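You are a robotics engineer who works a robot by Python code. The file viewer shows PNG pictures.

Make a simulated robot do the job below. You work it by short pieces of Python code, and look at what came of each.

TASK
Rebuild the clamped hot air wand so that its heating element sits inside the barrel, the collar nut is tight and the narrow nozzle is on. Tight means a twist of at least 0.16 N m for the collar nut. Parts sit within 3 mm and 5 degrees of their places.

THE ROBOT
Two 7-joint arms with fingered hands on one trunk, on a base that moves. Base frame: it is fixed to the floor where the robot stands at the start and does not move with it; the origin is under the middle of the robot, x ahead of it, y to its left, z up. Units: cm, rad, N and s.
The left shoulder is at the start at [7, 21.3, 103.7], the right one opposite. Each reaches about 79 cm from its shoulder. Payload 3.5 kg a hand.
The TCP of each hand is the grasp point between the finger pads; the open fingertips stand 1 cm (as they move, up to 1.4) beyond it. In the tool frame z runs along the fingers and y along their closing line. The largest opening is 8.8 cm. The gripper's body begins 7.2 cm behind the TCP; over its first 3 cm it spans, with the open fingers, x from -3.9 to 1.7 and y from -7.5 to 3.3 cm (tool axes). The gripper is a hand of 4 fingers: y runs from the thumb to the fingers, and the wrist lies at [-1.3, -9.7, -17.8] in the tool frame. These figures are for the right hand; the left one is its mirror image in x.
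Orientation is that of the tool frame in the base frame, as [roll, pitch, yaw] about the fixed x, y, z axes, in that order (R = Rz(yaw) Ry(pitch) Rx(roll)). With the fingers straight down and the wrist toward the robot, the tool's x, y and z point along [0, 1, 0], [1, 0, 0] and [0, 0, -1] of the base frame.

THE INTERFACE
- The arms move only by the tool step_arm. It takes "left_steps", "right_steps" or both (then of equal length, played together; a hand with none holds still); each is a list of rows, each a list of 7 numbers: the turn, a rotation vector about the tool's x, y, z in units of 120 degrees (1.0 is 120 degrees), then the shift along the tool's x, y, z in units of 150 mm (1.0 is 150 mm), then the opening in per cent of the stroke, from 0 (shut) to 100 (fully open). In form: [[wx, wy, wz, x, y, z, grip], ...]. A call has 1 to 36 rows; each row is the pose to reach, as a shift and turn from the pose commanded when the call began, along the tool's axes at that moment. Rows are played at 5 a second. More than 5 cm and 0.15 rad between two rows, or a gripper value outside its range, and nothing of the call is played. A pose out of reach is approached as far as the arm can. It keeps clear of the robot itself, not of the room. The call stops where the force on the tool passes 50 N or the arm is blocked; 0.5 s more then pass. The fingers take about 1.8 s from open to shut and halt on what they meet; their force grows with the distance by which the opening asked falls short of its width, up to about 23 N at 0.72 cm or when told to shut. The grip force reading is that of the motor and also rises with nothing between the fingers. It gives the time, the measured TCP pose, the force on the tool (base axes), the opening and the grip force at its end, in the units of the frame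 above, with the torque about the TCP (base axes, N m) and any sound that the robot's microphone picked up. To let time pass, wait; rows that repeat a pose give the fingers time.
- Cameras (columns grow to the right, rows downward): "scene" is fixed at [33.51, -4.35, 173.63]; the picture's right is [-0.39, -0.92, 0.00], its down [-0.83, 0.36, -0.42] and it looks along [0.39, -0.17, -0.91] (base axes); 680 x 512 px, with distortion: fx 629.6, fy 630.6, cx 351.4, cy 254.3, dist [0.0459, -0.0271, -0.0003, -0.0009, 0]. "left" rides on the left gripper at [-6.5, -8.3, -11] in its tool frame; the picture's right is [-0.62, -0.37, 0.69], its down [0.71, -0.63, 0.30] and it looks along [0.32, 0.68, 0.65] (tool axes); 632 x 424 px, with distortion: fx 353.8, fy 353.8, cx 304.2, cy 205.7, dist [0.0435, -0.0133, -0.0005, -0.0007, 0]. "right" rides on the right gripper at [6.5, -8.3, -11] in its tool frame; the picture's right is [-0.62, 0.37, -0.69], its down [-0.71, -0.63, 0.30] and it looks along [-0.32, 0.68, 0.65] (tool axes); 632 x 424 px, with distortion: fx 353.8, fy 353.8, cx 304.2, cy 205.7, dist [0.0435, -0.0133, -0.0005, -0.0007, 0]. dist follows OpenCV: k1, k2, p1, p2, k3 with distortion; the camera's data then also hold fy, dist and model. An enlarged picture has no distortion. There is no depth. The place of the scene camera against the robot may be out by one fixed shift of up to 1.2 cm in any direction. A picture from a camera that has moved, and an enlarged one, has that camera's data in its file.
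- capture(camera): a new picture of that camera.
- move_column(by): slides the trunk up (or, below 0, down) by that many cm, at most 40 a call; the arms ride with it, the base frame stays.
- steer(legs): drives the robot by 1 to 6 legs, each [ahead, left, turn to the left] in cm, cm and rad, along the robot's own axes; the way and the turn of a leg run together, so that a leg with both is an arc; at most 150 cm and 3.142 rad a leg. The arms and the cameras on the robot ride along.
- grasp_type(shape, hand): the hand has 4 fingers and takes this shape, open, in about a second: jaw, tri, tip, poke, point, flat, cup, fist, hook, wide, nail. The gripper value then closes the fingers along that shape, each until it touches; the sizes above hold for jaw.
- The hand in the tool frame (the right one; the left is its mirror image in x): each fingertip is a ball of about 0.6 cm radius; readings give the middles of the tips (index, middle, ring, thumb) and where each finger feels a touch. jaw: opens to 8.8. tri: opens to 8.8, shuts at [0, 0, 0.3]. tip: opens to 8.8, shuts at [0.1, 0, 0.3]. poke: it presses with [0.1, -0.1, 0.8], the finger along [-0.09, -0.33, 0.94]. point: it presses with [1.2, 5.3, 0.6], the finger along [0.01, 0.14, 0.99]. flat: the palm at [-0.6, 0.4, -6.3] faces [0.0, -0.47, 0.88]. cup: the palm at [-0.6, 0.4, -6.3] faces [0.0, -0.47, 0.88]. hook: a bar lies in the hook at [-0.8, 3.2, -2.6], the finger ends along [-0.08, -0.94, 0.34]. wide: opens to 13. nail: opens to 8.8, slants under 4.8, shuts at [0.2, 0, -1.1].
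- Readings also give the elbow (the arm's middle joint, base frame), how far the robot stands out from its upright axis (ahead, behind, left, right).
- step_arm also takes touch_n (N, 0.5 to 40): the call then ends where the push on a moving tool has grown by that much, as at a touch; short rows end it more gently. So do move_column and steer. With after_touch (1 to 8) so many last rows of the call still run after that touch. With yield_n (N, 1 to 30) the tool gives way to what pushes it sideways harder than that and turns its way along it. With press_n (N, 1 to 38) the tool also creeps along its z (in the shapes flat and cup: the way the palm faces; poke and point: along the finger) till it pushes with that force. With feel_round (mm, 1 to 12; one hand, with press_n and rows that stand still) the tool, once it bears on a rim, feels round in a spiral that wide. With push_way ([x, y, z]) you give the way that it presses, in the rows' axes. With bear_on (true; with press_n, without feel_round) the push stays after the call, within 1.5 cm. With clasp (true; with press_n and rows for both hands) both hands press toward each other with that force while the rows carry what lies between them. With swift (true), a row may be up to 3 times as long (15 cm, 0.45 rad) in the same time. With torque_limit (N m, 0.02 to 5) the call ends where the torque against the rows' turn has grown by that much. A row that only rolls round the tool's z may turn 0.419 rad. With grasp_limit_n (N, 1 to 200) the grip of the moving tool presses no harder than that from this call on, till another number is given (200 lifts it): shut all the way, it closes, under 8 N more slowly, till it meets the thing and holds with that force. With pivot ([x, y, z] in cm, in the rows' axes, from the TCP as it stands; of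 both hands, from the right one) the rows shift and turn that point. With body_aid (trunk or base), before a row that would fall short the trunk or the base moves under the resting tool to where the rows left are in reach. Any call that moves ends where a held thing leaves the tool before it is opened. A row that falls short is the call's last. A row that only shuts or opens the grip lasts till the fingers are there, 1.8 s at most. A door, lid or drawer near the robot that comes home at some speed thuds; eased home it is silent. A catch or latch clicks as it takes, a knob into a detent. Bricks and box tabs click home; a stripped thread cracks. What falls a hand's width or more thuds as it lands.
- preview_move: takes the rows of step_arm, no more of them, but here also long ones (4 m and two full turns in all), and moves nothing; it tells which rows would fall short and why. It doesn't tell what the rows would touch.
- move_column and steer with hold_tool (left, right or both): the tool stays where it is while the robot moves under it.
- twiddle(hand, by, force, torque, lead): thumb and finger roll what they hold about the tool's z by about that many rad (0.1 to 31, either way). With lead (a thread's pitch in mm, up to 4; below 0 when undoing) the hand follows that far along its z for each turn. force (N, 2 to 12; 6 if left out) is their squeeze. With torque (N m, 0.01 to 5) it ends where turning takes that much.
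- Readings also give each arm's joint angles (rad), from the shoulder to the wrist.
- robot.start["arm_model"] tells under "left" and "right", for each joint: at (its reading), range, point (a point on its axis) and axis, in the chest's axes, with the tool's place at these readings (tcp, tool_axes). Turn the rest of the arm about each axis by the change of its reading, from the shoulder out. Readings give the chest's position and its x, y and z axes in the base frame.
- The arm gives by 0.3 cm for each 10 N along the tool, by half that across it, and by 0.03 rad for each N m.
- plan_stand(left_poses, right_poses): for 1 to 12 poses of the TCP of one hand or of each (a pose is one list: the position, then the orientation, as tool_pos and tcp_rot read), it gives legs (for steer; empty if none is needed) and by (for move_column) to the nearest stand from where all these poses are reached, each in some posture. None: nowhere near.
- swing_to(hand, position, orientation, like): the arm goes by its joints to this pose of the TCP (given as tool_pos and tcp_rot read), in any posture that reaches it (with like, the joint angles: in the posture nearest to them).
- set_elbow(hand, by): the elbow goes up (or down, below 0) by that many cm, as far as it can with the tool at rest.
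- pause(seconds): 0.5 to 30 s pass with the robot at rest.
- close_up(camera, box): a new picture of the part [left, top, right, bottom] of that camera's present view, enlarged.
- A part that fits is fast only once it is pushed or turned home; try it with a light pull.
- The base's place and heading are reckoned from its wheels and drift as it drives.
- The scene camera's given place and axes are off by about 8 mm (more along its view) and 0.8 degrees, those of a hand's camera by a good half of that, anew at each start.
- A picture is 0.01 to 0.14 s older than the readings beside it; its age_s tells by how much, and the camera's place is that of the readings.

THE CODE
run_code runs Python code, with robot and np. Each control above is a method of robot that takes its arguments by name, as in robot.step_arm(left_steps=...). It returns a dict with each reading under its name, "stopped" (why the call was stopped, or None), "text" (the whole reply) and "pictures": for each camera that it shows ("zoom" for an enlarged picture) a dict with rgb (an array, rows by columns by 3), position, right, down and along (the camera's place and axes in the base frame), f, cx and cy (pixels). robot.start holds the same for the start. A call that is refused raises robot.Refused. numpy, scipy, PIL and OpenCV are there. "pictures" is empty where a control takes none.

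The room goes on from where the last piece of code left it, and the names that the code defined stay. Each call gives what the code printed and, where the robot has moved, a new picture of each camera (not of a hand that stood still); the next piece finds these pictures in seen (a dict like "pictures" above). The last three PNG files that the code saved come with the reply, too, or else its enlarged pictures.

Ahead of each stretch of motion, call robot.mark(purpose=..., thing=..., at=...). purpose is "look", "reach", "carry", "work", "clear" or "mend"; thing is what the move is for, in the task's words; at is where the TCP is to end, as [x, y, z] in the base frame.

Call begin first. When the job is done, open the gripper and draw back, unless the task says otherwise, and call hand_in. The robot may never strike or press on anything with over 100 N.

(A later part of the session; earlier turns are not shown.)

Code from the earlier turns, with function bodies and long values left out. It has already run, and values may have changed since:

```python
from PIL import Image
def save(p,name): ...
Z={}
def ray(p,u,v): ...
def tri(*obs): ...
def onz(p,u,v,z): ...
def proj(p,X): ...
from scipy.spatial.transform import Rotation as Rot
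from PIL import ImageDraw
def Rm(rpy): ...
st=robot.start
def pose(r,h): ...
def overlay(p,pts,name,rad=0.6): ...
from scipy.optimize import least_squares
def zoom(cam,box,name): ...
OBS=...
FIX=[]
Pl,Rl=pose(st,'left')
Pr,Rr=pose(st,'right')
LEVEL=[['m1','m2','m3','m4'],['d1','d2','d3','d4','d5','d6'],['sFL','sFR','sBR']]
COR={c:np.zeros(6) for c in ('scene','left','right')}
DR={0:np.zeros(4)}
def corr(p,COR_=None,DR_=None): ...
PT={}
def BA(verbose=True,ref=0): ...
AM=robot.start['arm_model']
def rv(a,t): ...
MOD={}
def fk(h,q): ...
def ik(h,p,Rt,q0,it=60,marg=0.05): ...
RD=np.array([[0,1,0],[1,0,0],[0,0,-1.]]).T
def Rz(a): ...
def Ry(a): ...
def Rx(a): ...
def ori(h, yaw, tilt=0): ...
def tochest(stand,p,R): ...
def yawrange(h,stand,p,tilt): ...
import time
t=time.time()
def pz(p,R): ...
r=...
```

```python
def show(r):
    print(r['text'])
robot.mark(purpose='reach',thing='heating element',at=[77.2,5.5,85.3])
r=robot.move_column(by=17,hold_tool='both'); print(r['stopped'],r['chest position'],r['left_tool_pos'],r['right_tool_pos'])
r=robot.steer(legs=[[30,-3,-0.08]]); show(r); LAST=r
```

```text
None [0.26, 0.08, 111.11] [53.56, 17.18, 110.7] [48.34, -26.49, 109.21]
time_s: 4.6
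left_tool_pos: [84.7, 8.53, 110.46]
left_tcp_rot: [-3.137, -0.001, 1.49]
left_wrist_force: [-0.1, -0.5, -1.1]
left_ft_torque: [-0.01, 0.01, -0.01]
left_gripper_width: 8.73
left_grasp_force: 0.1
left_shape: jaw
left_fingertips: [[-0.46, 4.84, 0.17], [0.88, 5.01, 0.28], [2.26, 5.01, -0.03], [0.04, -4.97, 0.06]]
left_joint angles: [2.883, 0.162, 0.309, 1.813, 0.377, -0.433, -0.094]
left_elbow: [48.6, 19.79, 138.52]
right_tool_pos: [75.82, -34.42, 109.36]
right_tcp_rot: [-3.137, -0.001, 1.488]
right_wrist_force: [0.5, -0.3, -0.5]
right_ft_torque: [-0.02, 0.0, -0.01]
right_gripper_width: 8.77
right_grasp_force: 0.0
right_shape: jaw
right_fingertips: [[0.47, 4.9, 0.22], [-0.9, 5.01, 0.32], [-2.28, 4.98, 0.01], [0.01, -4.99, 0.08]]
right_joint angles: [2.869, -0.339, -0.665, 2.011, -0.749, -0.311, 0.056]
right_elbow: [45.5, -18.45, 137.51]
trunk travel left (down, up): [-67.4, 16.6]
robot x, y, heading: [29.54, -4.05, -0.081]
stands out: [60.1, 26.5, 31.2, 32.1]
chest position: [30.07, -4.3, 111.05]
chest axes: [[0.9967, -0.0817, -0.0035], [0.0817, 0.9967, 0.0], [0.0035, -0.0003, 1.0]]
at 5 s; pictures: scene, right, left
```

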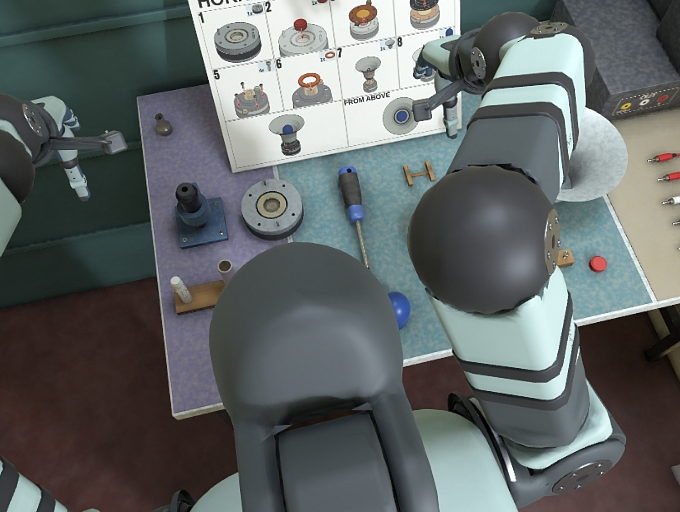

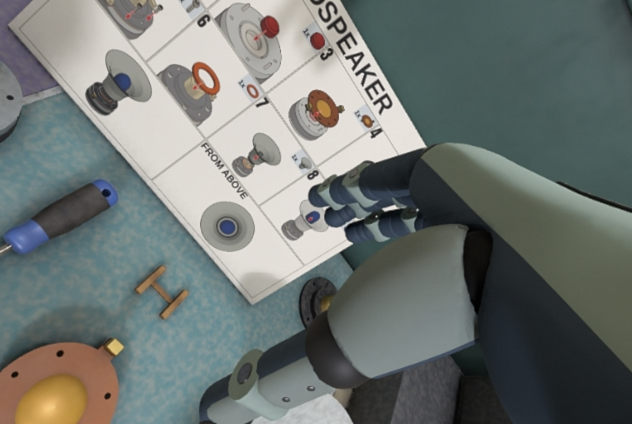

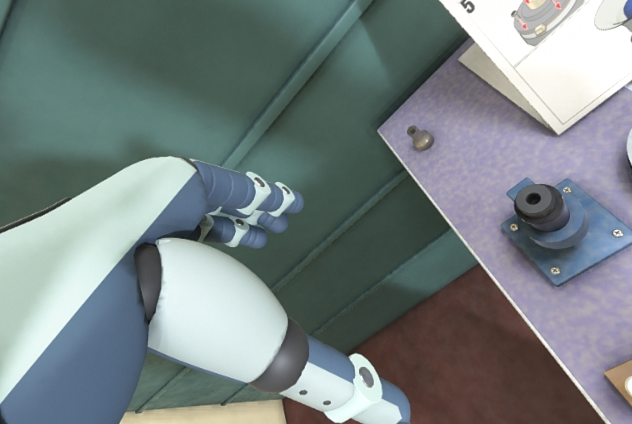

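```python
STAND=1; DR[1]=np.zeros(4)
stand=(30.07,-4.3,-0.081,111.05)
h='left'
print('  L nut turn',yawrange(h,stand,[89.5,-.7,90],40),'nut hi',yawrange(h,stand,[89.5,-.7,102],40),'hi',yawrange(h,stand,[89.5,-.7,108],0),'nutpick',yawrange(h,stand,[64.7,-13.3,78.7],40),'barrel',yawrange(h,stand,[75.8,-2,86],0),'elem',yawrange(h,stand,[77.2,5.5,85],0))
h='right'
print('  R noz',yawrange(h,stand,[57.3,-33.6,78.7],0),'place',yawrange(h,stand,[89.5,-.7,103],0))
zoom('left',[480,165,632,295],'b1'); zoom('left',[365,20,600,170],'b2'); zoom('right',[0,300,170,424],'b3')
```

```text
L nut turn [-65, 85] nut hi [-65, 85] hi [-115, 45] nutpick [-135, 35] barrel [-180, 75] elem [-180, 180]
  R noz None place [-10, 90]
at 5 s; pictures: b1.png, b2.png, b3.png
```

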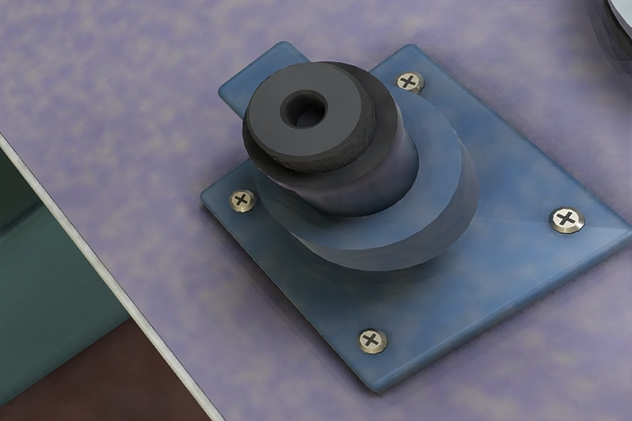

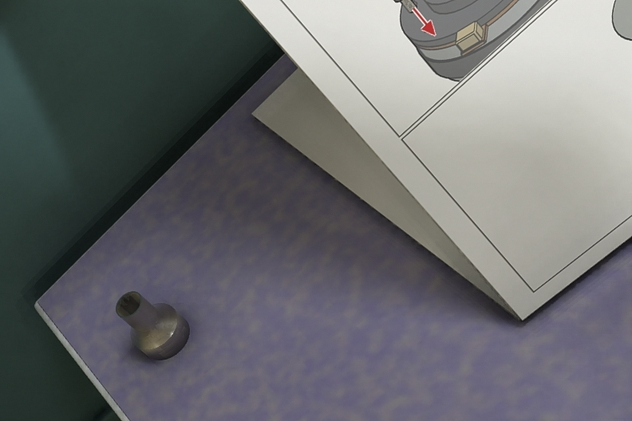

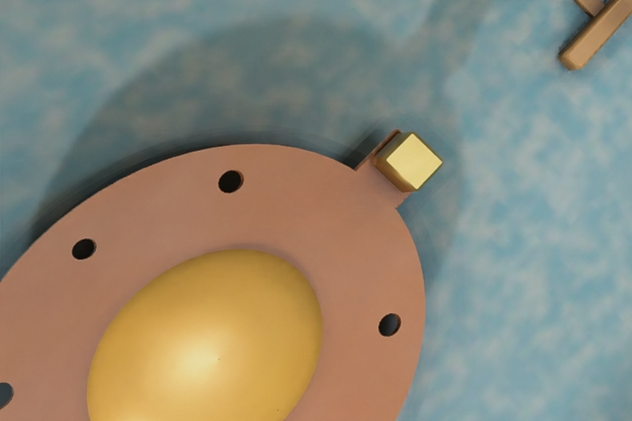

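```python
zoom('right',[0,0,130,130],'b4')
zoom('scene',[330,60,470,165],'b5')
zoom('right',[170,130,330,320],'b6')
```

```text
at 5 s; pictures: b4.png, b5.png, b6.png
```

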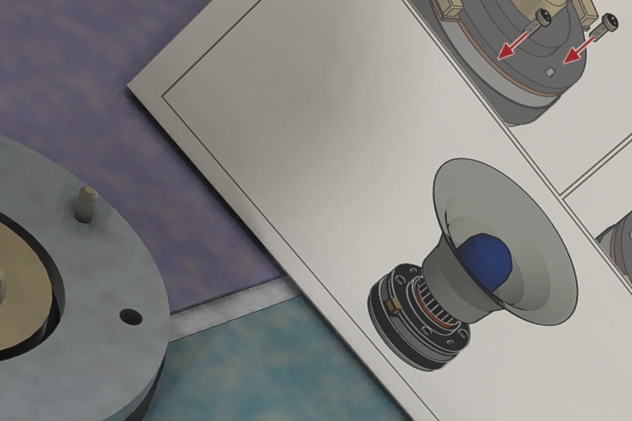

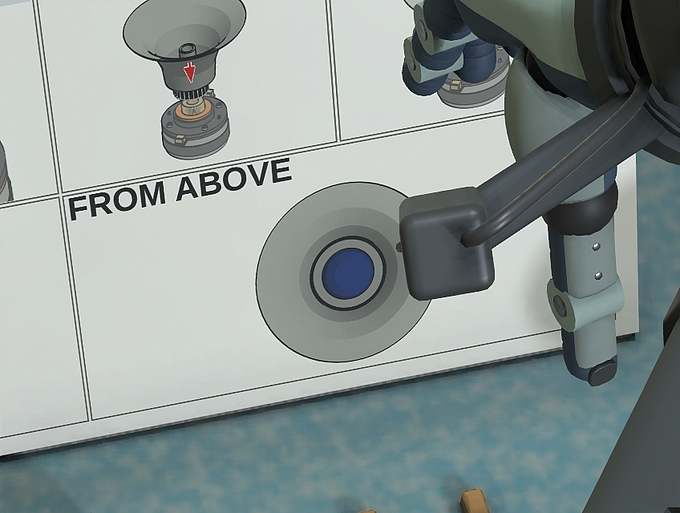

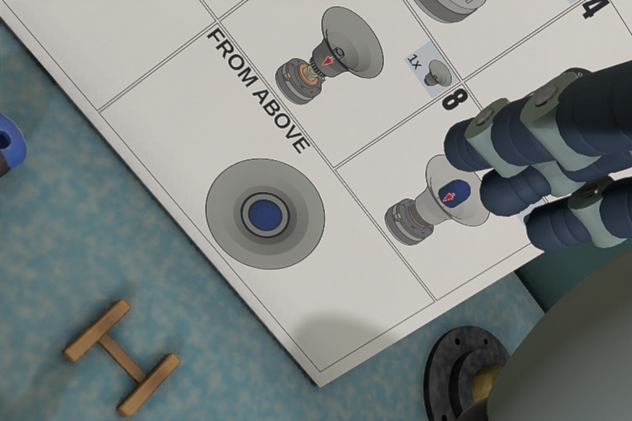

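```python
def add(n,*o): OBS.setdefault(n,[]).extend(o)
add('wand',('b1',304,109)); add('sBR',('b1',409,81)); add('sFR',('b1',567,219)); add('sFL',('b1',372,341))
add('sBL',('b1',241,201),('z12',260,309)); LEVEL[2].append('sBL')
add('wide',('b2',129,305)); add('sheet',('b2',534,291),('b4',162,96))
add('d1',('b3',231,181)); add('d2',('b3',84,249)); add('d6',('b3',389.5,324.5)); add('m2',('b4',131,317))
add('blue',('b5',349,273),('b6',265,215)); add('j1',('b5',339,141),('b6',335,167)); add('j2',('b5',90,420),('b6',101,109)); add('j3',('b5',62,194),('b6',219,21))
OBS['elem']=[o for o in OBS['elem'] if o[0]!='z6']
Pr,Rr=pose(LAST,'right')
FIX.append(('b5',421,76,Pr+Rr@np.array(LAST['right_fingertips'][0]),4)); FIX.append(('b5',590,360,Pr+Rr@np.array(LAST['right_fingertips'][3]),5))
BA(ref=1)
for n in PT: print(n,PT[n].round(2))
```

```text
cost 18.565032887700266
scene [0.33 0.2  0.08] [-0.09 -0.22  0.67]
left [-0.36 -0.44  0.48] [-0.02 -0.1   0.43]
right [-0.01 -0.22  0.82] [ 0.16 -0.05 -0.02]
{1: array([0., 0., 0., 0.]), 0: array([-0.   ,  0.18 ,  0.012,  0.005])}
[('fix', 'tleft', (np.float64(-4.2), np.float64(3.1))), ('fix', 'tleft', (np.float64(0.0), np.float64(-5.2))), ('fix', 'tl2', (np.float64(-5.6), np.float64(3.9))), ('fix', 'tright', (np.float64(-2.6), np.float64(-5.0))), ('fix', 'tright', (np.float64(-4.6), np.float64(1.5))), ('fix', 'tr2', (np.float64(4.1), np.float64(-17.6))), ('fix', 'ts', (np.float64(0.2), np.float64(10.6))), ('fix', 'b5', (np.float64(11.4), np.float64(-3.1))), ('fix', 'b5', (np.float64(3.3), np.float64(-6.8)))]
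wand [89.49 -0.52 89.96]
sFL [87.64  2.93 78.81]
sFR [86.52 -3.04 78.8 ]
sBR [92.26 -4.11 78.8 ]
elem [77.29  5.61 86.44]
barrel [75.89 -1.92 87.8 ]
wide [111.49  -0.51  81.42]
nut [ 64.81 -13.27  79.54]
noz [ 57.46 -33.52  82.23]
nozc [ 57.44 -33.51  79.66]
m1 [89.59 -9.82 81.59]
m2 [ 89.01 -15.64  81.59]
m3 [ 83.25 -15.12  81.59]
m4 [83.8  -9.29 81.58]
sheet [97.35 -9.7  78.93]
d1 [ 73.73 -34.    80.13]
d2 [ 71.1  -32.3   80.13]
d3 [ 68.   -32.98  80.13]
d4 [ 66.96 -38.69  80.13]
d5 [ 69.59 -40.4   80.13]
d6 [ 72.67 -39.71  80.13]
matFL [60.94 12.95 78.22]
rackFR [73.55 -3.46 78.83]
sBL [93.41  1.88 78.81]
blue [ 92.92 -39.57  83.07]
j1 [ 95.44 -40.08  87.31]
j2 [ 93.75 -29.63  78.69]
j3 [ 97.83 -30.46  86.57]
at 5 s; pictures: none, as the robot has not moved
```

```python
def circ(c,r,n=72,ax=(0,0,1)):
    ax=np.array(ax,float); ax/=np.linalg.norm(ax); a=np.cross(ax,[0,1,0.]); a/=np.linalg.norm(a); b=np.cross(ax,a)
    t=np.linspace(0,2*np.pi,n+1); return np.array(c,float)+r*(np.outer(np.cos(t),a)+np.outer(np.sin(t),b))
def draw(k,circles=(),pts=(),name=None,scale=1):
    p=corr(Z[k]); im=Image.fromarray(p['rgb']).copy()
    if scale!=1: im=im.resize((im.width*scale,im.height*scale),Image.LANCZOS)
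    d=ImageDraw.Draw(im)
    for c in circles:
        for X in circ(*c[:2],n=60,ax=c[2] if len(c)>2 else (0,0,1)):
            u,v=(proj(p,X)+.5)*scale-.5; d.rectangle([u-.5,v-.5,u+.5,v+.5],fill=(0,255,0))
    for X in pts:
        u,v=(proj(p,X)+.5)*scale-.5; d.line([u-5,v,u+5,v],fill=(255,0,0)); d.line([u,v-5,u,v+5],fill=(255,0,0))
    im.save(name or ('o_'+k+'.png')); return im
def wid(k,X,px):
    p=corr(Z[k]); d=np.array(X)-p['position']; return px*(d@p['along'])/p['f']
def zat(k,u,v,xy):
    o,d=ray(corr(Z[k]),u,v); t=((np.array(xy[:2])-o[:2])@d[:2])/(d[:2]@d[:2]); X=o+t*d; return X.round(2)
print('elem dia',wid('z2',PT['elem'],60),'barrel',wid('z2',PT['barrel'],83),wid('z2',PT['barrel'],67),'flange',wid('z2',[75.9,-1.9,79],94))
print('neck',wid('z1',PT['wand'],89),'top face',wid('z1',PT['wand'],77),'hole',wid('b1',PT['wand'],46),wid('b1',PT['wand'],34),'body',wid('z1',PT['wand'],112))
print('nut',wid('z5',PT['nut'],196),wid('z5',PT['nut'],122),'noz',wid('z4',PT['nozc'],143),wid('z4',PT['noz'],36))
print('flange z',zat('z2',480,303,PT['barrel']),zat('z10',353,296,PT['barrel']),'elem base',zat('z2',209,360,PT['elem']),zat('z11',374,266,PT['elem']))
print('nut base',zat('z5',338,287,PT['nut']),zat('z7',288,235,PT['nut']),'noz base',zat('z4',315,289,PT['noz']),zat('z8',260,208,PT['noz']))
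E=PT['elem'];B=PT['barrel'];W=PT['wand'];N=PT['nut'];NZ=PT['noz']
def atz(X,z): return np.array([X[0],X[1],z])
ims=[draw('z6',[(atz(E,79.2),.8),(atz(E,86.1),.8),(B,1.1),(atz(B,79.1),1.35),(atz(W,89.7),1.4),(atz(W,88.7),1.4)])]
ims.append(draw('z7',[(N,1.9),(atz(N,77.9),1.9),(N,1.2)]))
ims.append(draw('z8',[(NZ,.33),(atz(NZ,79.66),1.3),(atz(NZ,77.9),1.3)]))
```

```text
elem dia 1.5749283202385218 barrel 2.1656330721726937 1.7481616365731383 flange 2.661337820667957
neck 2.8003893156141273 top face 2.422808733733571 hole 1.1446179510159211 0.8460219637943764 body 3.524085430885194
nut 3.6150759752023633 2.250200351911675 noz 2.6403349568763117 0.6491292905489856
flange z [75.88 -1.86 79.  ] [75.88 -1.94 79.19] elem base [77.28  5.67 79.13] [77.3   5.63 79.28]
nut base [ 64.82 -13.24  77.61] [ 64.81 -13.27  77.72] noz base [ 57.42 -33.55  78.22] [ 57.48 -33.49  78.24]
at 5 s; pictures: o_z6.png, o_z7.png, o_z8.png
```

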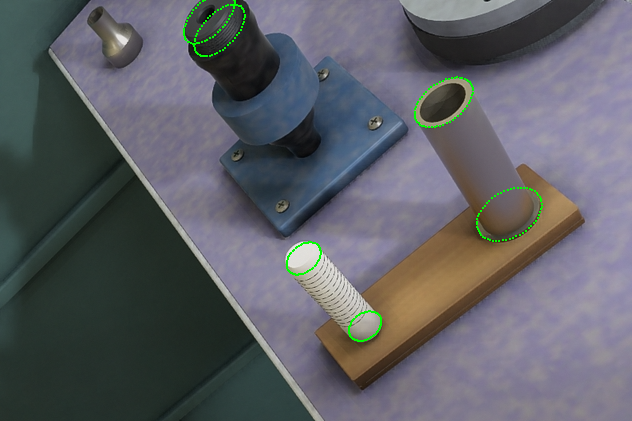

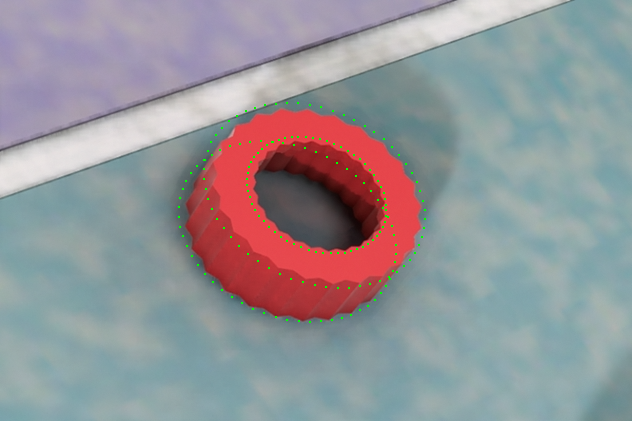

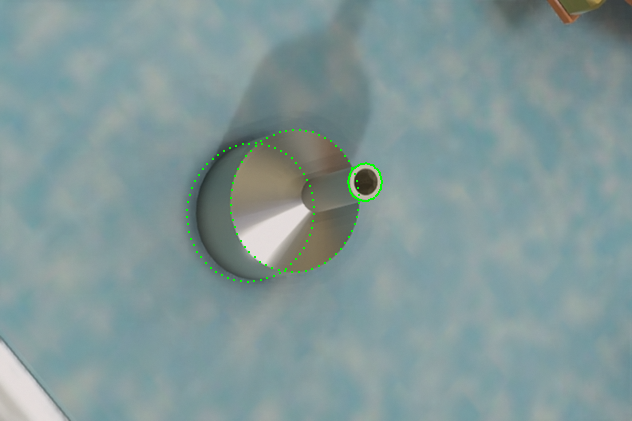

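```python
from scipy.spatial.transform import Slerp
GR={'left':100,'right':100}
def cur(h): return pose(LAST,h)
def rows_from(h,poses,grips,base=None):
    P0,R0=base or cur(h); rows=[]
    for (p,R),g in zip(poses,grips):
        w=Rot.from_matrix(R0.T@R).as_rotvec()/np.radians(120); s=R0.T@(np.array(p)-P0)/15
        rows.append([*map(float,w),*map(float,s),float(g)])
    return rows
def path(h,wps,v=3.0,w=0.12,blend=3.0,n=None,base=None,ease=0.3):
    P0,R0=base or cur(h)
    Ps=[P0]+[np.array(a[0],float) for a in wps]; Rs=[R0]
    for a in wps: Rs.append(Rs[-1] if a[1] is None else a[1])
    ang=lambda A,B: np.linalg.norm(Rot.from_matrix(A.T@B).as_rotvec())
    L=[max(np.linalg.norm(Ps[i+1]-Ps[i]),ang(Rs[i],Rs[i+1])*v/w,1e-6) for i in range(len(wps))]
    S=np.r_[0,np.cumsum(L)]; Ps=np.array(Ps); sl=Slerp(S,Rot.from_matrix(np.array(Rs)))
    T=S[-1]
    if n is None: n=max(2,int(np.ceil(T/v/(1-ease))))
    t=np.linspace(0,1,1001); vel=np.minimum(1,np.minimum(t,1-t)/ease) if ease>0 else np.ones_like(t); cs=np.cumsum(vel); cs=(cs-cs[0])/(cs[-1]-cs[0])
    out=[]
    for i in range(1,n+1):
        s=T*np.interp(i/n,t,cs); b=min(blend,s,T-s)
        ss=np.clip(s+np.linspace(-b,b,9),0,T)
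        p=np.array([np.interp(ss,S,Ps[:,k]).mean() for k in range(3)])
        out.append((p,sl(ss).mean().as_matrix()))
    return out
def brief(r,hs=('left','right')):
    print('stopped:',r['stopped'],'t',r['time_s'],'chest',r['chest position'])
    for h in hs:
        P,R=pose(r,h); print(h,P,'z-axis',R[:,2].round(3),'F',r[h+'_wrist_force'],'T',r[h+'_ft_torque'],'w',r[h+'_gripper_width'],'g',r[h+'_grasp_force'],r[h+'_fingertips'])
    ex=[l for l in r['text'].split('\n') if not any(l.startswith(k) for k in ('time_s','left_tool','left_tcp','left_wrist_force:','left_ft','left_gri','left_gras','left_shape','left_fingertips','left_joint','left_elbow','right_tool','right_tcp','right_wrist_force:','right_ft','right_gri','right_gras','right_shape','right_fingertips','right_joint','right_elbow','trunk','robot x','stands','chest'))]
    if ex: print('\n'.join(ex))
def step(h,rows,**kw):
    global LAST
    r=robot.step_arm(**{h+'_steps':rows},**kw); LAST=r; GR[h]=rows[-1][6]; brief(r,(h,)); return r
def mkrows(h,wps,grip=None,gfrac=0.6,hold=0,**kw):
    ps=path(h,wps,**kw); n=len(ps); g0=GR[h]; g1=g0 if grip is None else grip
    gs=[g0+(g1-g0)*min(1,(i+1)/(gfrac*n)) for i in range(n)]
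    rows=rows_from(h,ps,gs,kw.get('base')); return rows+[rows[-1]]*hold
def prev(h,rows):
    r=robot.preview_move(**{h+'_steps':rows}); print('preview:',r['text']); return r
robot.mark(purpose='reach',thing='heating element',at=[77.3,5.6,84.8])
LAST=robot.grasp_type(shape='tri',hand='left'); brief(LAST,('left',))
RL=ori('left',-70)
rows=mkrows('left',[(atz(E,89.5),RL)],grip=45)
print(len(rows)); prev('left',rows)
prev('left',rows_from('left',[(atz(E,84.8),RL),(atz(E,98),RL),(atz(W,98),RL),(atz(W,108),RL)],[45]*4))
```

```text
stopped: None t 5.5 chest [29.98, -4.07, 111.07]
left [ 84.53   8.59 110.45] z-axis [-0.003  0.001 -1.   ] F [0.5, -0.5, -0.4] T [-0.02, -0.01, -0.01] w 8.65 g 0.0 [[-0.74, 4.88, 0.21], [0.76, 5.0, 0.3], [2.09, -0.56, -4.35], [0.04, -4.97, 0.06]]
14
preview: every row is in reach
left fingertips at the last pose, as now bent (base frame): [[78.2, 0.7, 89.4], [79.5, 1.1, 89.3], [78.9, 6.9, 94.0], [75.5, 10.3, 89.5]]
preview: every row is in reach
left fingertips at the last pose, as now bent (base frame): [[90.4, -5.4, 107.9], [91.7, -5.0, 107.8], [91.1, 0.7, 112.5], [87.6, 4.2, 108.0]]
at 5 s; pictures: scene
```

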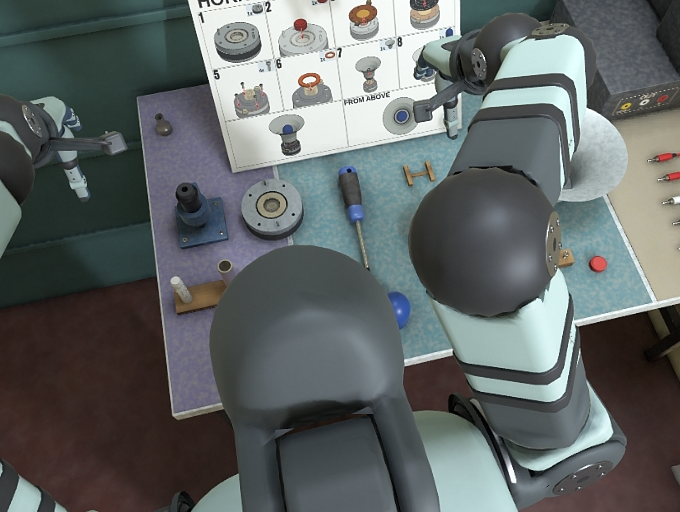

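```python
r=step('left',rows)
def zoomat(cam,X,half,name):
    p=robot.capture(camera=cam)['pictures'][cam]; p['cam']=cam; p['stand']=STAND
    u,v=proj(corr(p),X); H,Wd=p['rgb'].shape[:2]; hw=half; hh=half*H/Wd
    u=np.clip(u,hw,Wd-hw); v=np.clip(v,hh,H-hh)
    return zoom(cam,[int(u-hw),int(v-hh),int(u+hw),int(v+hh)],name)
def tips(h,r=None):
    r=r or LAST; P,R=pose(r,h); return [P+R@np.array(t) for t in r[h+'_fingertips']]
zoomat('left',atz(E,84),150,'c1'); draw('c1',[(E,.62),(atz(E,79.2),.8),(B,1.1)],tips('left'),name='c1.png')
zoomat('scene',atz(E,86),60,'c2'); draw('c2',[(E,.62),(atz(E,79.2),.8),(B,1.1)],tips('left'),name='c2.png')
```

```text
stopped: None t 9.5 chest [30.03, -4.04, 111.07]
left [77.12  5.63 89.65] z-axis [-0.001  0.001 -1.   ] F [0.4, 0.9, -0.2] T [-0.03, -0.02, -0.01] w 3.98 g 0.1 [[-0.75, 2.51, 0.19], [0.77, 2.49, 0.31], [2.1, -0.69, -4.59], [-0.06, -2.58, 0.14]]
left joints allow a turn about the tool's z of: [2.443, -2.269]
at 9 s; pictures: scene, left, c1.png, c2.png
```

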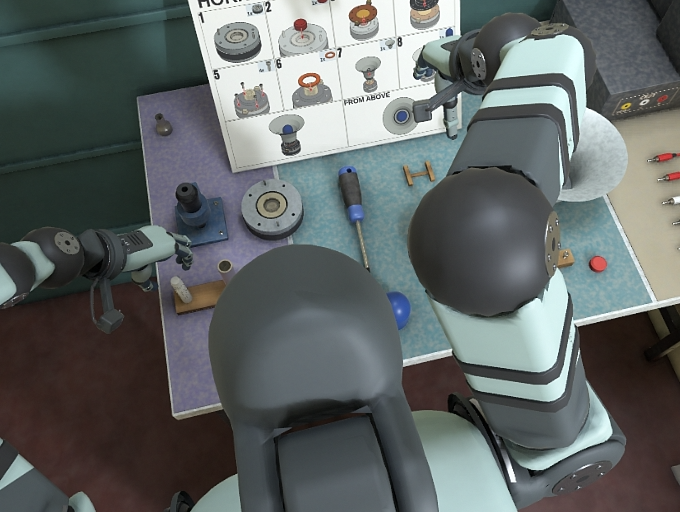

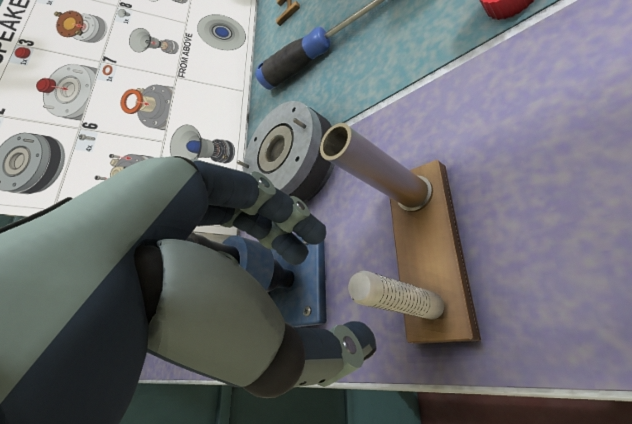

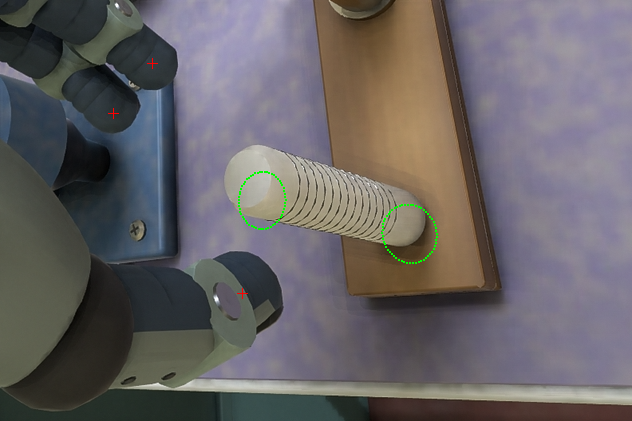

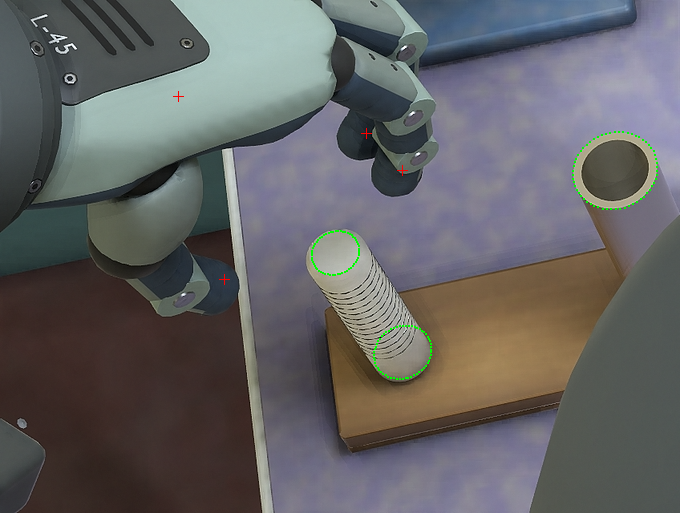

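```python
Z['c1']['rgb']=Z['c1']['rgb']; save(Z['c1'],'c1raw.png')
zoom('left',[225,85,385,210],'c3'); zoom('left',[270,205,460,365],'c4'); zoom('left',[130,0,330,135],'c5')
```

```text
at 9 s; pictures: c3.png, c4.png, c5.png
```

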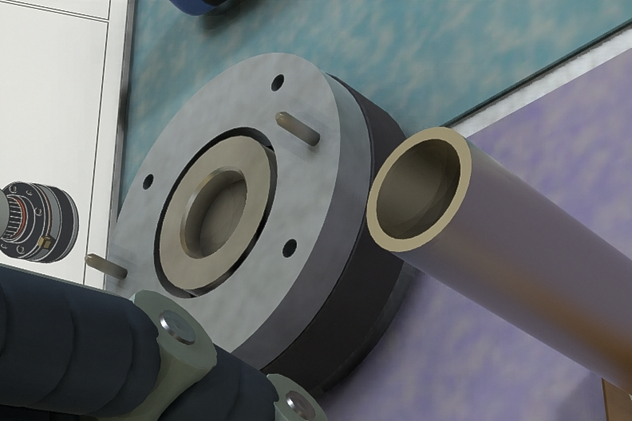

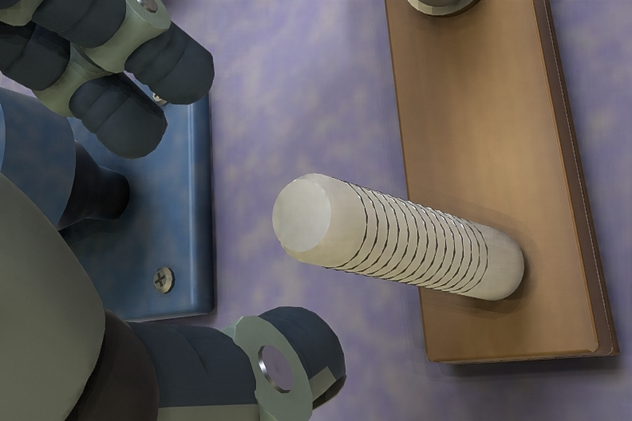

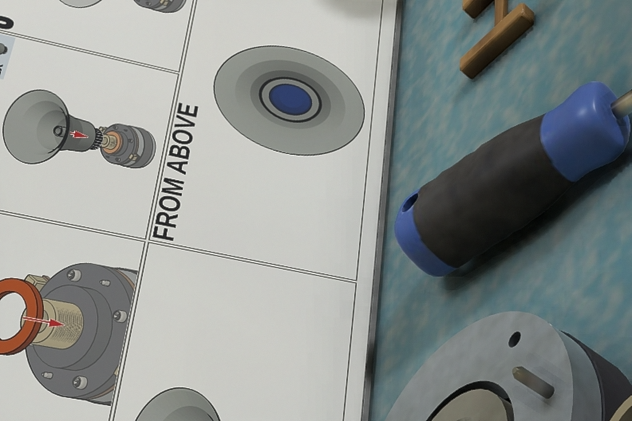

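```python
add('barrel',('c3',419.5,189)); add('m2',('c3',148,182)); add('m3',('c3',278,82),('c5',514,339)); add('m4',('c3',290,247))
add('elem',('c4',303,215)); add('sFL',('c4',164,280)); add('blue',('c5',291,99)); add('j1',('c5',181,72)); add('j2',('c5',357,281)); add('j3',('c5',147,241))
SH={} # shot id -> dict(hand,P,stand)
def newshot(sid,h,r,stand,keys):
    SH[sid]=dict(h=h,P=pose(r,h)[0],R=pose(r,h)[1],stand=stand,e=np.zeros(6))
    for k in keys: Z[k]['shot']=sid
newshot('L0','left',st,0,[k for k in Z if Z[k]['cam']=='left' and Z[k]['stand']==0])
newshot('R0','right',st,0,[k for k in Z if Z[k]['cam']=='right' and Z[k]['stand']==0])
SH['L1']=dict(h='left',P=np.array([84.7,8.53,110.46]),stand=1,e=np.zeros(6)); SH['R1']=dict(h='right',P=np.array([75.82,-34.42,109.36]),stand=1,e=np.zeros(6))
for k in ('b1','b2'): Z[k]['shot']='L1'
for k in ('b3','b4','b6'): Z[k]['shot']='R1'
newshot('L2','left',LAST,1,['c1','c3','c4','c5'])
FX=[]
for k,u,v,X,s in FIX:
    FX.append((k,u,v,X,s,Z[k].get('shot') or {'ts':'R0','b5':'R1'}[k]))
T=tips('left')
FX+=[('c4',174,64,T[0],5,'L2'),('c4',126,118,T[1],5,'L2'),('c4',290,362,T[3],8,'L2'),('c2',397,174,T[0],2.5,'L2'),('c2',358,137,T[1],2.5,'L2'),('c2',213,286,T[3],3,'L2')]
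def shotT(sid,Es=None,D=None):
    s=SH[sid]; e=(Es[sid] if Es else s['e']); d=(D or DR)[s['stand']]
    Re=Rot.from_rotvec(e[3:]).as_matrix(); t=s['P']-Re@s['P']+e[:3]
    Rd=Rz(d[3]); c=np.array([80,0,0.])
    return Rd@Re, Rd@(t-c)+c+d[:3]
def corr(p,C=None,D=None,Es=None):
    c=(C or COR)[p['cam']]
    A=np.array([p['right'],p['down'],p['along']],float).T
    U,_,Vt=np.linalg.svd(A); A=U@Vt
    o=np.array(p['position'],float)+A@c[:3]; A=A@Rot.from_rotvec(c[3:]).as_matrix()
    if p['cam']!='scene' and p.get('shot'):
        R,t=shotT(p['shot'],Es,D); o=R@o+t; A=R@A
    q=dict(p); q['position']=o; q['right'],q['down'],q['along']=A.T
    return q
def BA(sp=0.1,sr=0.003,verbose=True):
    names=list(OBS); sids=list(SH)
    X0=[PT[n] if n in PT else tri(*[(corr(Z[k]),u,v) for k,u,v in OBS[n]])[0] for n in names]
    x0=np.concatenate([COR[c] for c in ('scene','left','right')]+[DR[0]]+[SH[s]['e'] for s in sids]+X0)
    def unpack(x):
        C={c:x[6*i:6*i+6] for i,c in enumerate(('scene','left','right'))}
        D={1:np.zeros(4),0:x[18:22]}; Es=dict(zip(sids,x[22:22+6*len(sids)].reshape(-1,6)))
        return C,D,Es,dict(zip(names,x[22+6*len(sids):].reshape(-1,3)))
    def res(x,lab=None):
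        C,D,Es,X=unpack(x); r=[]; cache={}
        def cp(k):
            if k not in cache: cache[k]=corr(Z[k],C,D,Es)
            return cache[k]
        for n in names:
            for k,u,v in OBS[n]:
                e=(proj(cp(k),X[n])-[u,v]); r+=list(e/1.5)
                if lab is not None: lab.append((n,k,e.round(1).tolist()))
        for k,u,v,Xf,s,sid in FX:
            R,t=shotT(sid,Es,D); e=proj(cp(k),R@Xf+t)-[u,v]; r+=list(e/s)
            if lab is not None: lab.append(('fix',k,e.round(1).tolist()))
        for g in LEVEL:
            zz=np.array([X[n][2] for n in g]); r+=list((zz-zz.mean())/0.03)
        r+=list(C['scene'][:3]/1.0)+list(C['scene'][3:]/0.012)
        for c in ('left','right'): r+=list(C[c][:3]/0.4)+list(C[c][3:]/0.007)
        r+=list(D[0]/[0.7,0.7,0.1,0.015])
        for s in sids: r+=list(Es[s][:3]/sp)+list(Es[s][3:]/sr)
        return np.array(r)
    sol=least_squares(res,x0,loss='soft_l1',x_scale='jac',max_nfev=25)
    C,D,Es,X=unpack(sol.x); COR.update(C); DR.update(D); PT.update(X)
    for s in sids: SH[s]['e']=Es[s]
    lab=[]; res(sol.x,lab)
    if verbose:
        print('cost',sol.cost)
        for c in C: print(c,C[c][:3].round(2),np.degrees(C[c][3:]).round(2))
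        print(D[0].round(3))
        for s in sids: print(s,Es[s][:3].round(2),np.degrees(Es[s][3:]).round(2))
        print([l for l in lab if np.abs(l[2]).max()>2.5])
def inshot(sid,X):
    R,t=shotT(sid); return R.T@(np.array(X)-t)
BA(sp=0.2,sr=0.005)
for n in ('wand','elem','barrel','nut','noz','matFL','sFL'): print(n,PT[n].round(2),inshot('L2',PT[n]).round(2))
```

```text
cost 26.297103340636866
scene [0.26 0.25 0.55] [ 0.02 -0.14  0.61]
left [-0.31 -0.44  0.25] [-0.09 -0.14  0.12]
right [-0.01 -0.26  0.76] [ 0.07 -0.06 -0.08]
[ 0.332 -0.027  0.001  0.004]
L0 [-0.   -0.06 -0.13] [ 0.05  0.06 -0.08]
R0 [0.03 0.06 0.14] [0.11 0.08 0.09]
L1 [ 0.   -0.11 -0.07] [ 0.01  0.   -0.  ]
R1 [-0.03  0.09  0.07] [-0.19 -0.17 -0.07]
L2 [0.   0.03 0.02] [-0.   -0.03  0.19]
[('fix', 'tleft', [-7.1, 1.4]), ('fix', 'tleft', [-2.3, -8.2]), ('fix', 'tleft', [1.0, -5.2]), ('fix', 'tl2', [-30.6, -20.4]), ('fix', 'tright', [-0.5, 2.9]), ('fix', 'tright', [-3.0, -4.5]), ('fix', 'tright', [-5.4, 1.7]), ('fix', 'tr2', [6.5, -22.8]), ('fix', 'ts', [0.3, 2.7]), ('fix', 'b5', [10.4, -3.4]), ('fix', 'b5', [2.7, -4.6]), ('fix', 'c4', [4.8, 5.6]), ('fix', 'c4', [4.6, 12.7]), ('fix', 'c4', [-2.7, -8.9]), ('fix', 'c2', [-3.6, 0.7])]
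wand [89.25 -0.73 90.31] [89.22 -0.8  90.28]
elem [77.12  5.31 86.87] [77.12  5.29 86.85]
barrel [75.76 -2.13 88.17] [75.73 -2.15 88.16]
nut [ 64.78 -13.39  80.07] [ 64.71 -13.38  80.06]
noz [ 57.53 -33.46  82.69] [ 57.39 -33.42  82.68]
matFL [60.85 12.52 78.99] [60.86 12.55 78.98]
sFL [87.41  2.65 79.27] [87.39  2.59 79.24]
at 9 s; pictures: none, as the robot has not moved
```

```python
E=inshot('L2',PT['elem'])
rows=mkrows('left',[(atz(E,85.0),RL)],grip=32,v=1.5,gfrac=1)
r=step('left',rows,touch_n=6)
if not r['stopped']:
    r=step('left',[[0,0,0,0,0,0,0]],grasp_limit_n=10)
    print(r['text'])
    zoomat('left',atz(E,83),120,'d1'); zoomat('scene',atz(E,84),60,'d2')
```

```text
stopped: None t 11.8 chest [30.03, -4.19, 111.0]
left [77.32  5.25 84.87] z-axis [-0.001  0.001 -1.   ] F [-0.2, 0.1, 0.6] T [0.03, -0.02, 0.0] w 2.67 g 0.0 [[-0.71, 2.0, 0.39], [0.69, 2.03, 0.37], [2.1, -0.69, -4.59], [-0.03, -2.13, 0.33]]
left joints allow a turn about the tool's z of: [2.443, -4.887]
stopped: None t 13.3 chest [30.02, -4.19, 111.0]
left [77.32  5.25 84.88] z-axis [-0.001  0.001 -1.   ] F [0.5, -0.5, -0.6] T [-0.02, 0.0, 0.01] w 0.63 g 10.1 [[-0.78, 1.0, 0.43], [0.7, 0.94, 0.34], [2.08, -0.58, -4.98], [0.0, -1.06, 0.32]]
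left_mean force: [0.05, -0.23, 0.06]
left_touch: [[-0.58, 0.72, 0.37], [0.42, 0.71, 0.36], -, [-0.03, -0.68, 0.27]]
right_mean force: [0.0, -0.18, -0.06]
left joints allow a turn about the tool's z of: [2.443, -4.887]
time_s: 13.3
left_tool_pos: [77.32, 5.25, 84.88]
left_tcp_rot: [-3.14, 0.0, 0.349]
left_wrist_force: [0.5, -0.5, -0.6]
left_mean force: [0.05, -0.23, 0.06]
left_ft_torque: [-0.02, 0.0, 0.01]
left_gripper_width: 0.63
left_grasp_force: 10.1
left_shape: tri
left_fingertips: [[-0.78, 1.0, 0.43], [0.7, 0.94, 0.34], [2.08, -0.58, -4.98], [0.0, -1.06, 0.32]]
left_touch: [[-0.58, 0.72, 0.37], [0.42, 0.71, 0.36], -, [-0.03, -0.68, 0.27]]
left_joint angles: [2.29, 0.389, 0.178, 1.969, -0.241, -0.161, -1.292]
left_elbow: [62.08, 25.23, 127.01]
right_tool_pos: [75.78, -34.42, 109.36]
right_tcp_rot: [-3.139, -0.001, 1.488]
right_wrist_force: [-0.4, -0.2, 0.3]
right_mean force: [0.0, -0.18, -0.06]
right_ft_torque: [-0.03, 0.0, 0.01]
right_gripper_width: 8.77
right_grasp_force: 0.1
right_shape: jaw
right_fingertips: [[0.47, 4.9, 0.22], [-0.9, 5.01, 0.32], [-2.28, 4.98, 0.01], [0.01, -4.99, 0.08]]
right_joint angles: [2.871, -0.339, -0.665, 2.012, -0.75, -0.311, 0.054]
right_elbow: [45.5, -18.45, 137.51]
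left joints allow a turn about the tool's z of: [2.443, -4.887]
trunk travel left (down, up): [-67.4, 16.6]
robot x, y, heading: [29.54, -4.05, -0.081]
stands out: [54.7, 26.5, 38.7, 32.1]
chest position: [30.02, -4.19, 111.0]
chest axes: [[0.9967, -0.0817, -0.0029], [0.0817, 0.9967, -0.0003], [0.0029, 0.0001, 1.0]]
at 13 s; pictures: scene, left, d1.png, d2.png
```

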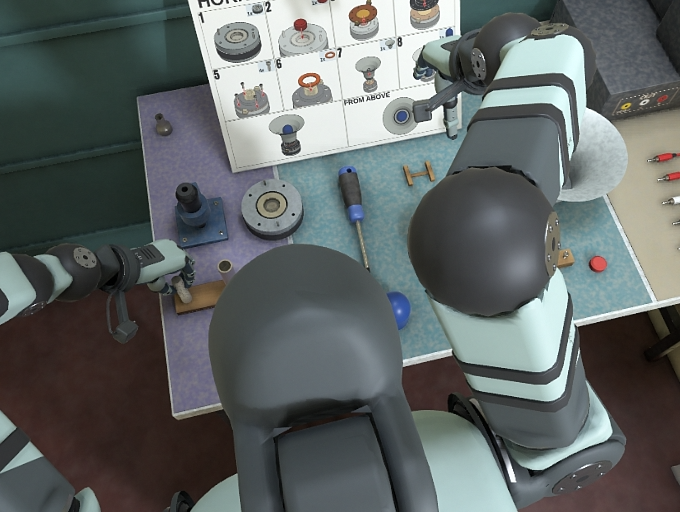

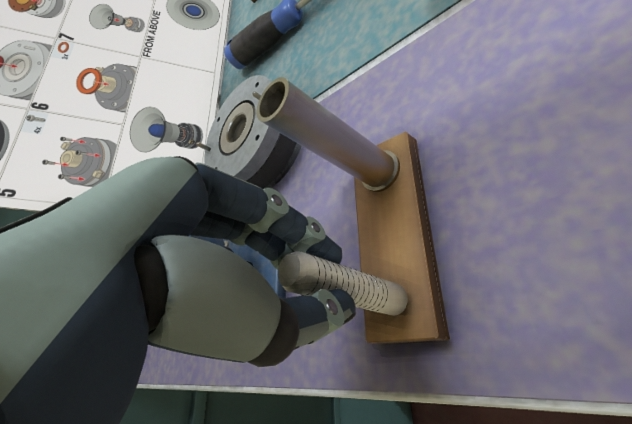

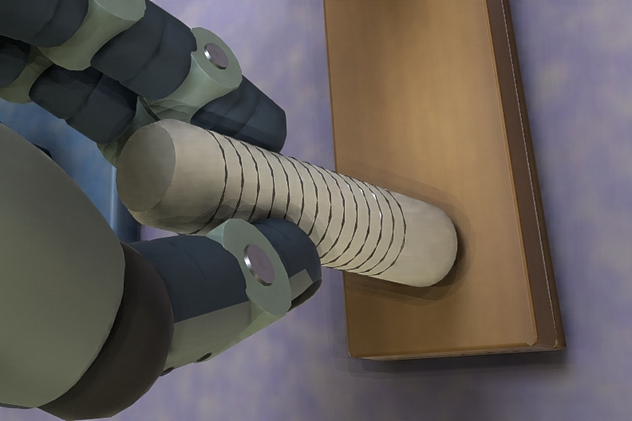

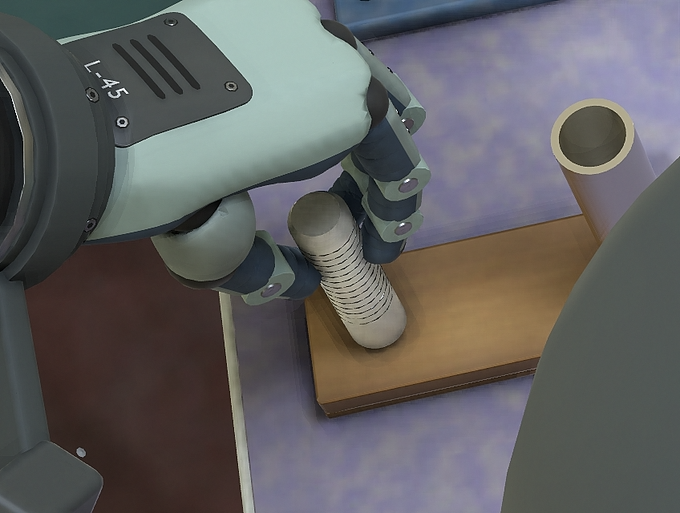

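```python
W=inshot('L2',PT['wand'])
robot.mark(purpose='carry',thing='heating element',at=[W[0],W[1],95.6])
P,R=cur('left')
rows=mkrows('left',[(P+[0,0,5],RL),([80.5,3.7,98.4],RL),(atz(W,98.4),RL)],v=2.2,blend=2.0)
print(len(rows))
r=step('left',rows)
zoomat('left',atz(W,92),110,'e1'); zoomat('scene',atz(W,93),55,'e2'); zoomat('left',atz(W,91),55,'e3')
```

```text
16
stopped: None t 17.0 chest [30.04, -4.22, 110.99]
left [89.1  -0.85 98.64] z-axis [ 0.004 -0.    -1.   ] F [0.8, 0.1, -0.2] T [-0.02, -0.01, 0.01] w 0.56 g 10.3 [[-0.78, 1.0, 0.43], [0.7, 0.94, 0.34], [2.1, -0.39, -5.51], [0.0, -1.06, 0.32]]
left_touch: [[-0.57, 0.71, 0.44], [0.41, 0.79, 0.34], -, [0.02, -0.77, 0.33]]
left joints allow a turn about the tool's z of: [0.698, -1.92]
at 17 s; pictures: scene, left, e1.png, e2.png, e3.png
```

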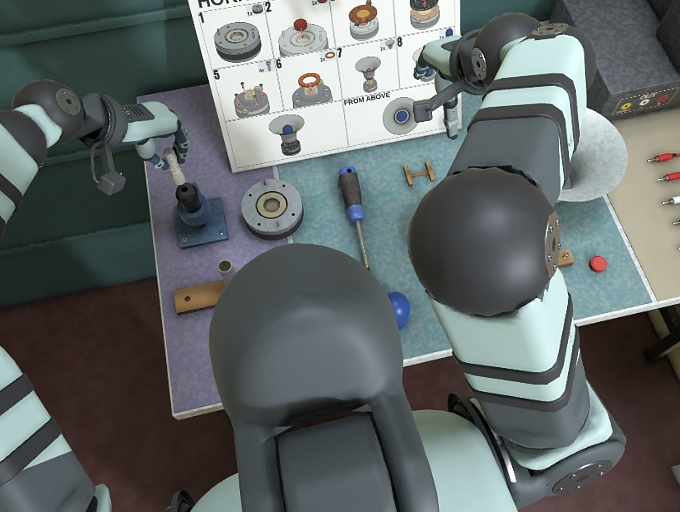

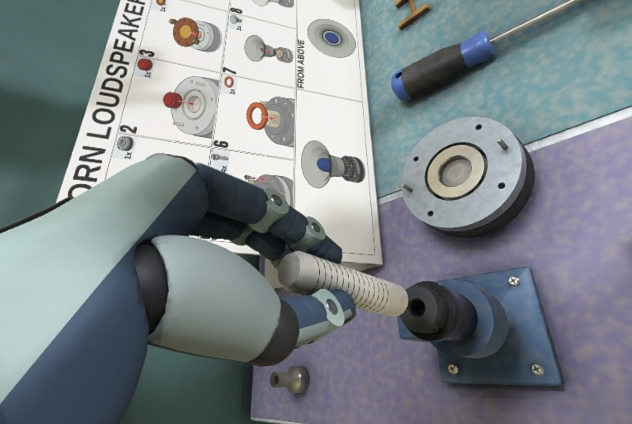

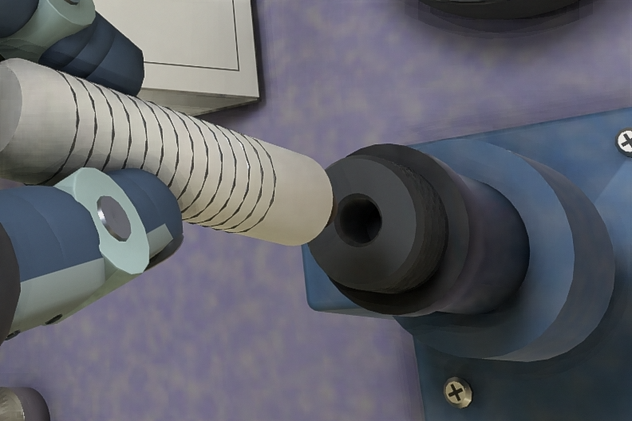

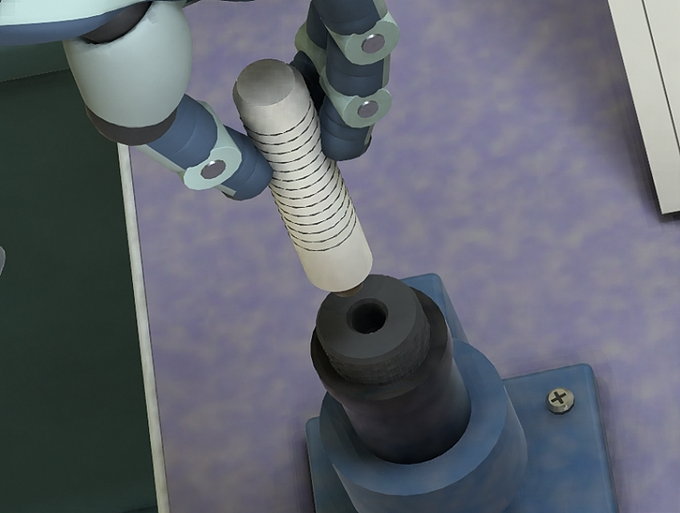

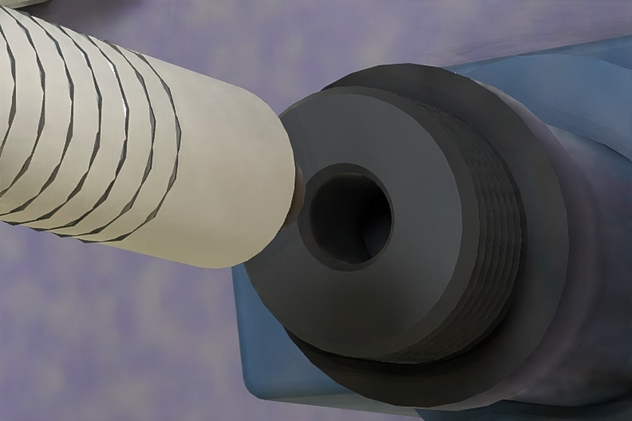

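```python
from scipy.ndimage import map_coordinates, gaussian_filter
def edges(k,a,b,n=10,rng=5):
    img=gaussian_filter(Z[k]['rgb'].astype(float),(0.8,0.8,0)); a=np.array(a,float); b=np.array(b,float)
    t=(b-a)/np.linalg.norm(b-a); nr=np.array([-t[1],t[0]]); out=[]; s=np.arange(-rng,rng+.01,.25)
    for f in np.linspace(0,1,n):
        c=a+f*(b-a); pts=c+np.outer(s,nr)
        v=np.array([map_coordinates(img[:,:,ch],[pts[:,1],pts[:,0]],order=1,mode='nearest') for ch in range(3)])
        g=np.linalg.norm(np.gradient(v,axis=1),axis=0); g=np.convolve(g,np.ones(5)/5,'same'); out.append(pts[np.argmax(g)])
    return out
def fitcyl(sil,c0,r0,z0,fixr=False,tiltprior=1.0):
    rays=[ray(corr(Z[k]),u,v) for k,pts in sil for u,v in pts]
    def res(x):
        c=np.array([x[0],x[1],z0]); a=np.array([x[2],x[3],1.]); a/=np.linalg.norm(a); o=[]
        for O,d in rays:
            nn=np.cross(d,a); nn/=np.linalg.norm(nn); o.append((abs((c-O)@nn)-x[4])/0.015)
        return np.r_[o,(x[4]-r0)/(0.001 if fixr else 0.1),x[2]/tiltprior,x[3]/tiltprior]
    s=least_squares(res,[c0[0],c0[1],0,0,r0],loss='soft_l1')
    print('cyl at z',z0,s.x[:2].round(3),'tilt deg',np.degrees(s.x[2:4]).round(2),'r',s.x[4].round(3),'rms',(np.std(s.fun)*.015).round(3))
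    return s.x
hole=tri((corr(Z['e2']),367.5,316),(corr(Z['e3']),346.5,216.5)); print('hole',hole)
sil=[('e1',edges('e1',(160,105),(300,153))),('e1',edges('e1',(200,224),(285,244))),('e2',edges('e2',(278,208),(305,270))),('e2',edges('e2',(338,170),(370,248))),('e2',edges('e2',(236,105),(245,126),4)),('e3',edges('e3',(20,6),(240,89))),('e3',edges('e3',(10,223),(200,267)))]
x=fitcyl(sil,cur('left')[0],.8,92.3)
top=tri((corr(Z['e2']),266,82),(corr(Z['d1'])|{'position':corr(Z['e1'])['position'],'right':corr(Z['e1'])['right'],'down':corr(Z['e1'])['down'],'along':corr(Z['e1'])['along']},146,168)); print('top',top)
ax=np.array([x[2],x[3],1]); c=lambda z: np.array([x[0],x[1],92.3])+ax*(z-92.3)
for k in ('e2','e3'): draw(k,[(c(93.3),.8,ax),(c(92.3),.38,ax),(hole[0],.56),(hole[0],1.22)])
```

```text
hole (array([89.13, -0.79, 90.57]), [0.04, 0.04])
cyl at z 92.3 [88.814 -0.677] tilt deg [ 0.15 -1.76] r 0.772 rms 0.028
top (array([ 88.96,  -0.97, 100.65]), [0.01, 0.01])
at 17 s; pictures: o_e2.png, o_e3.png
```

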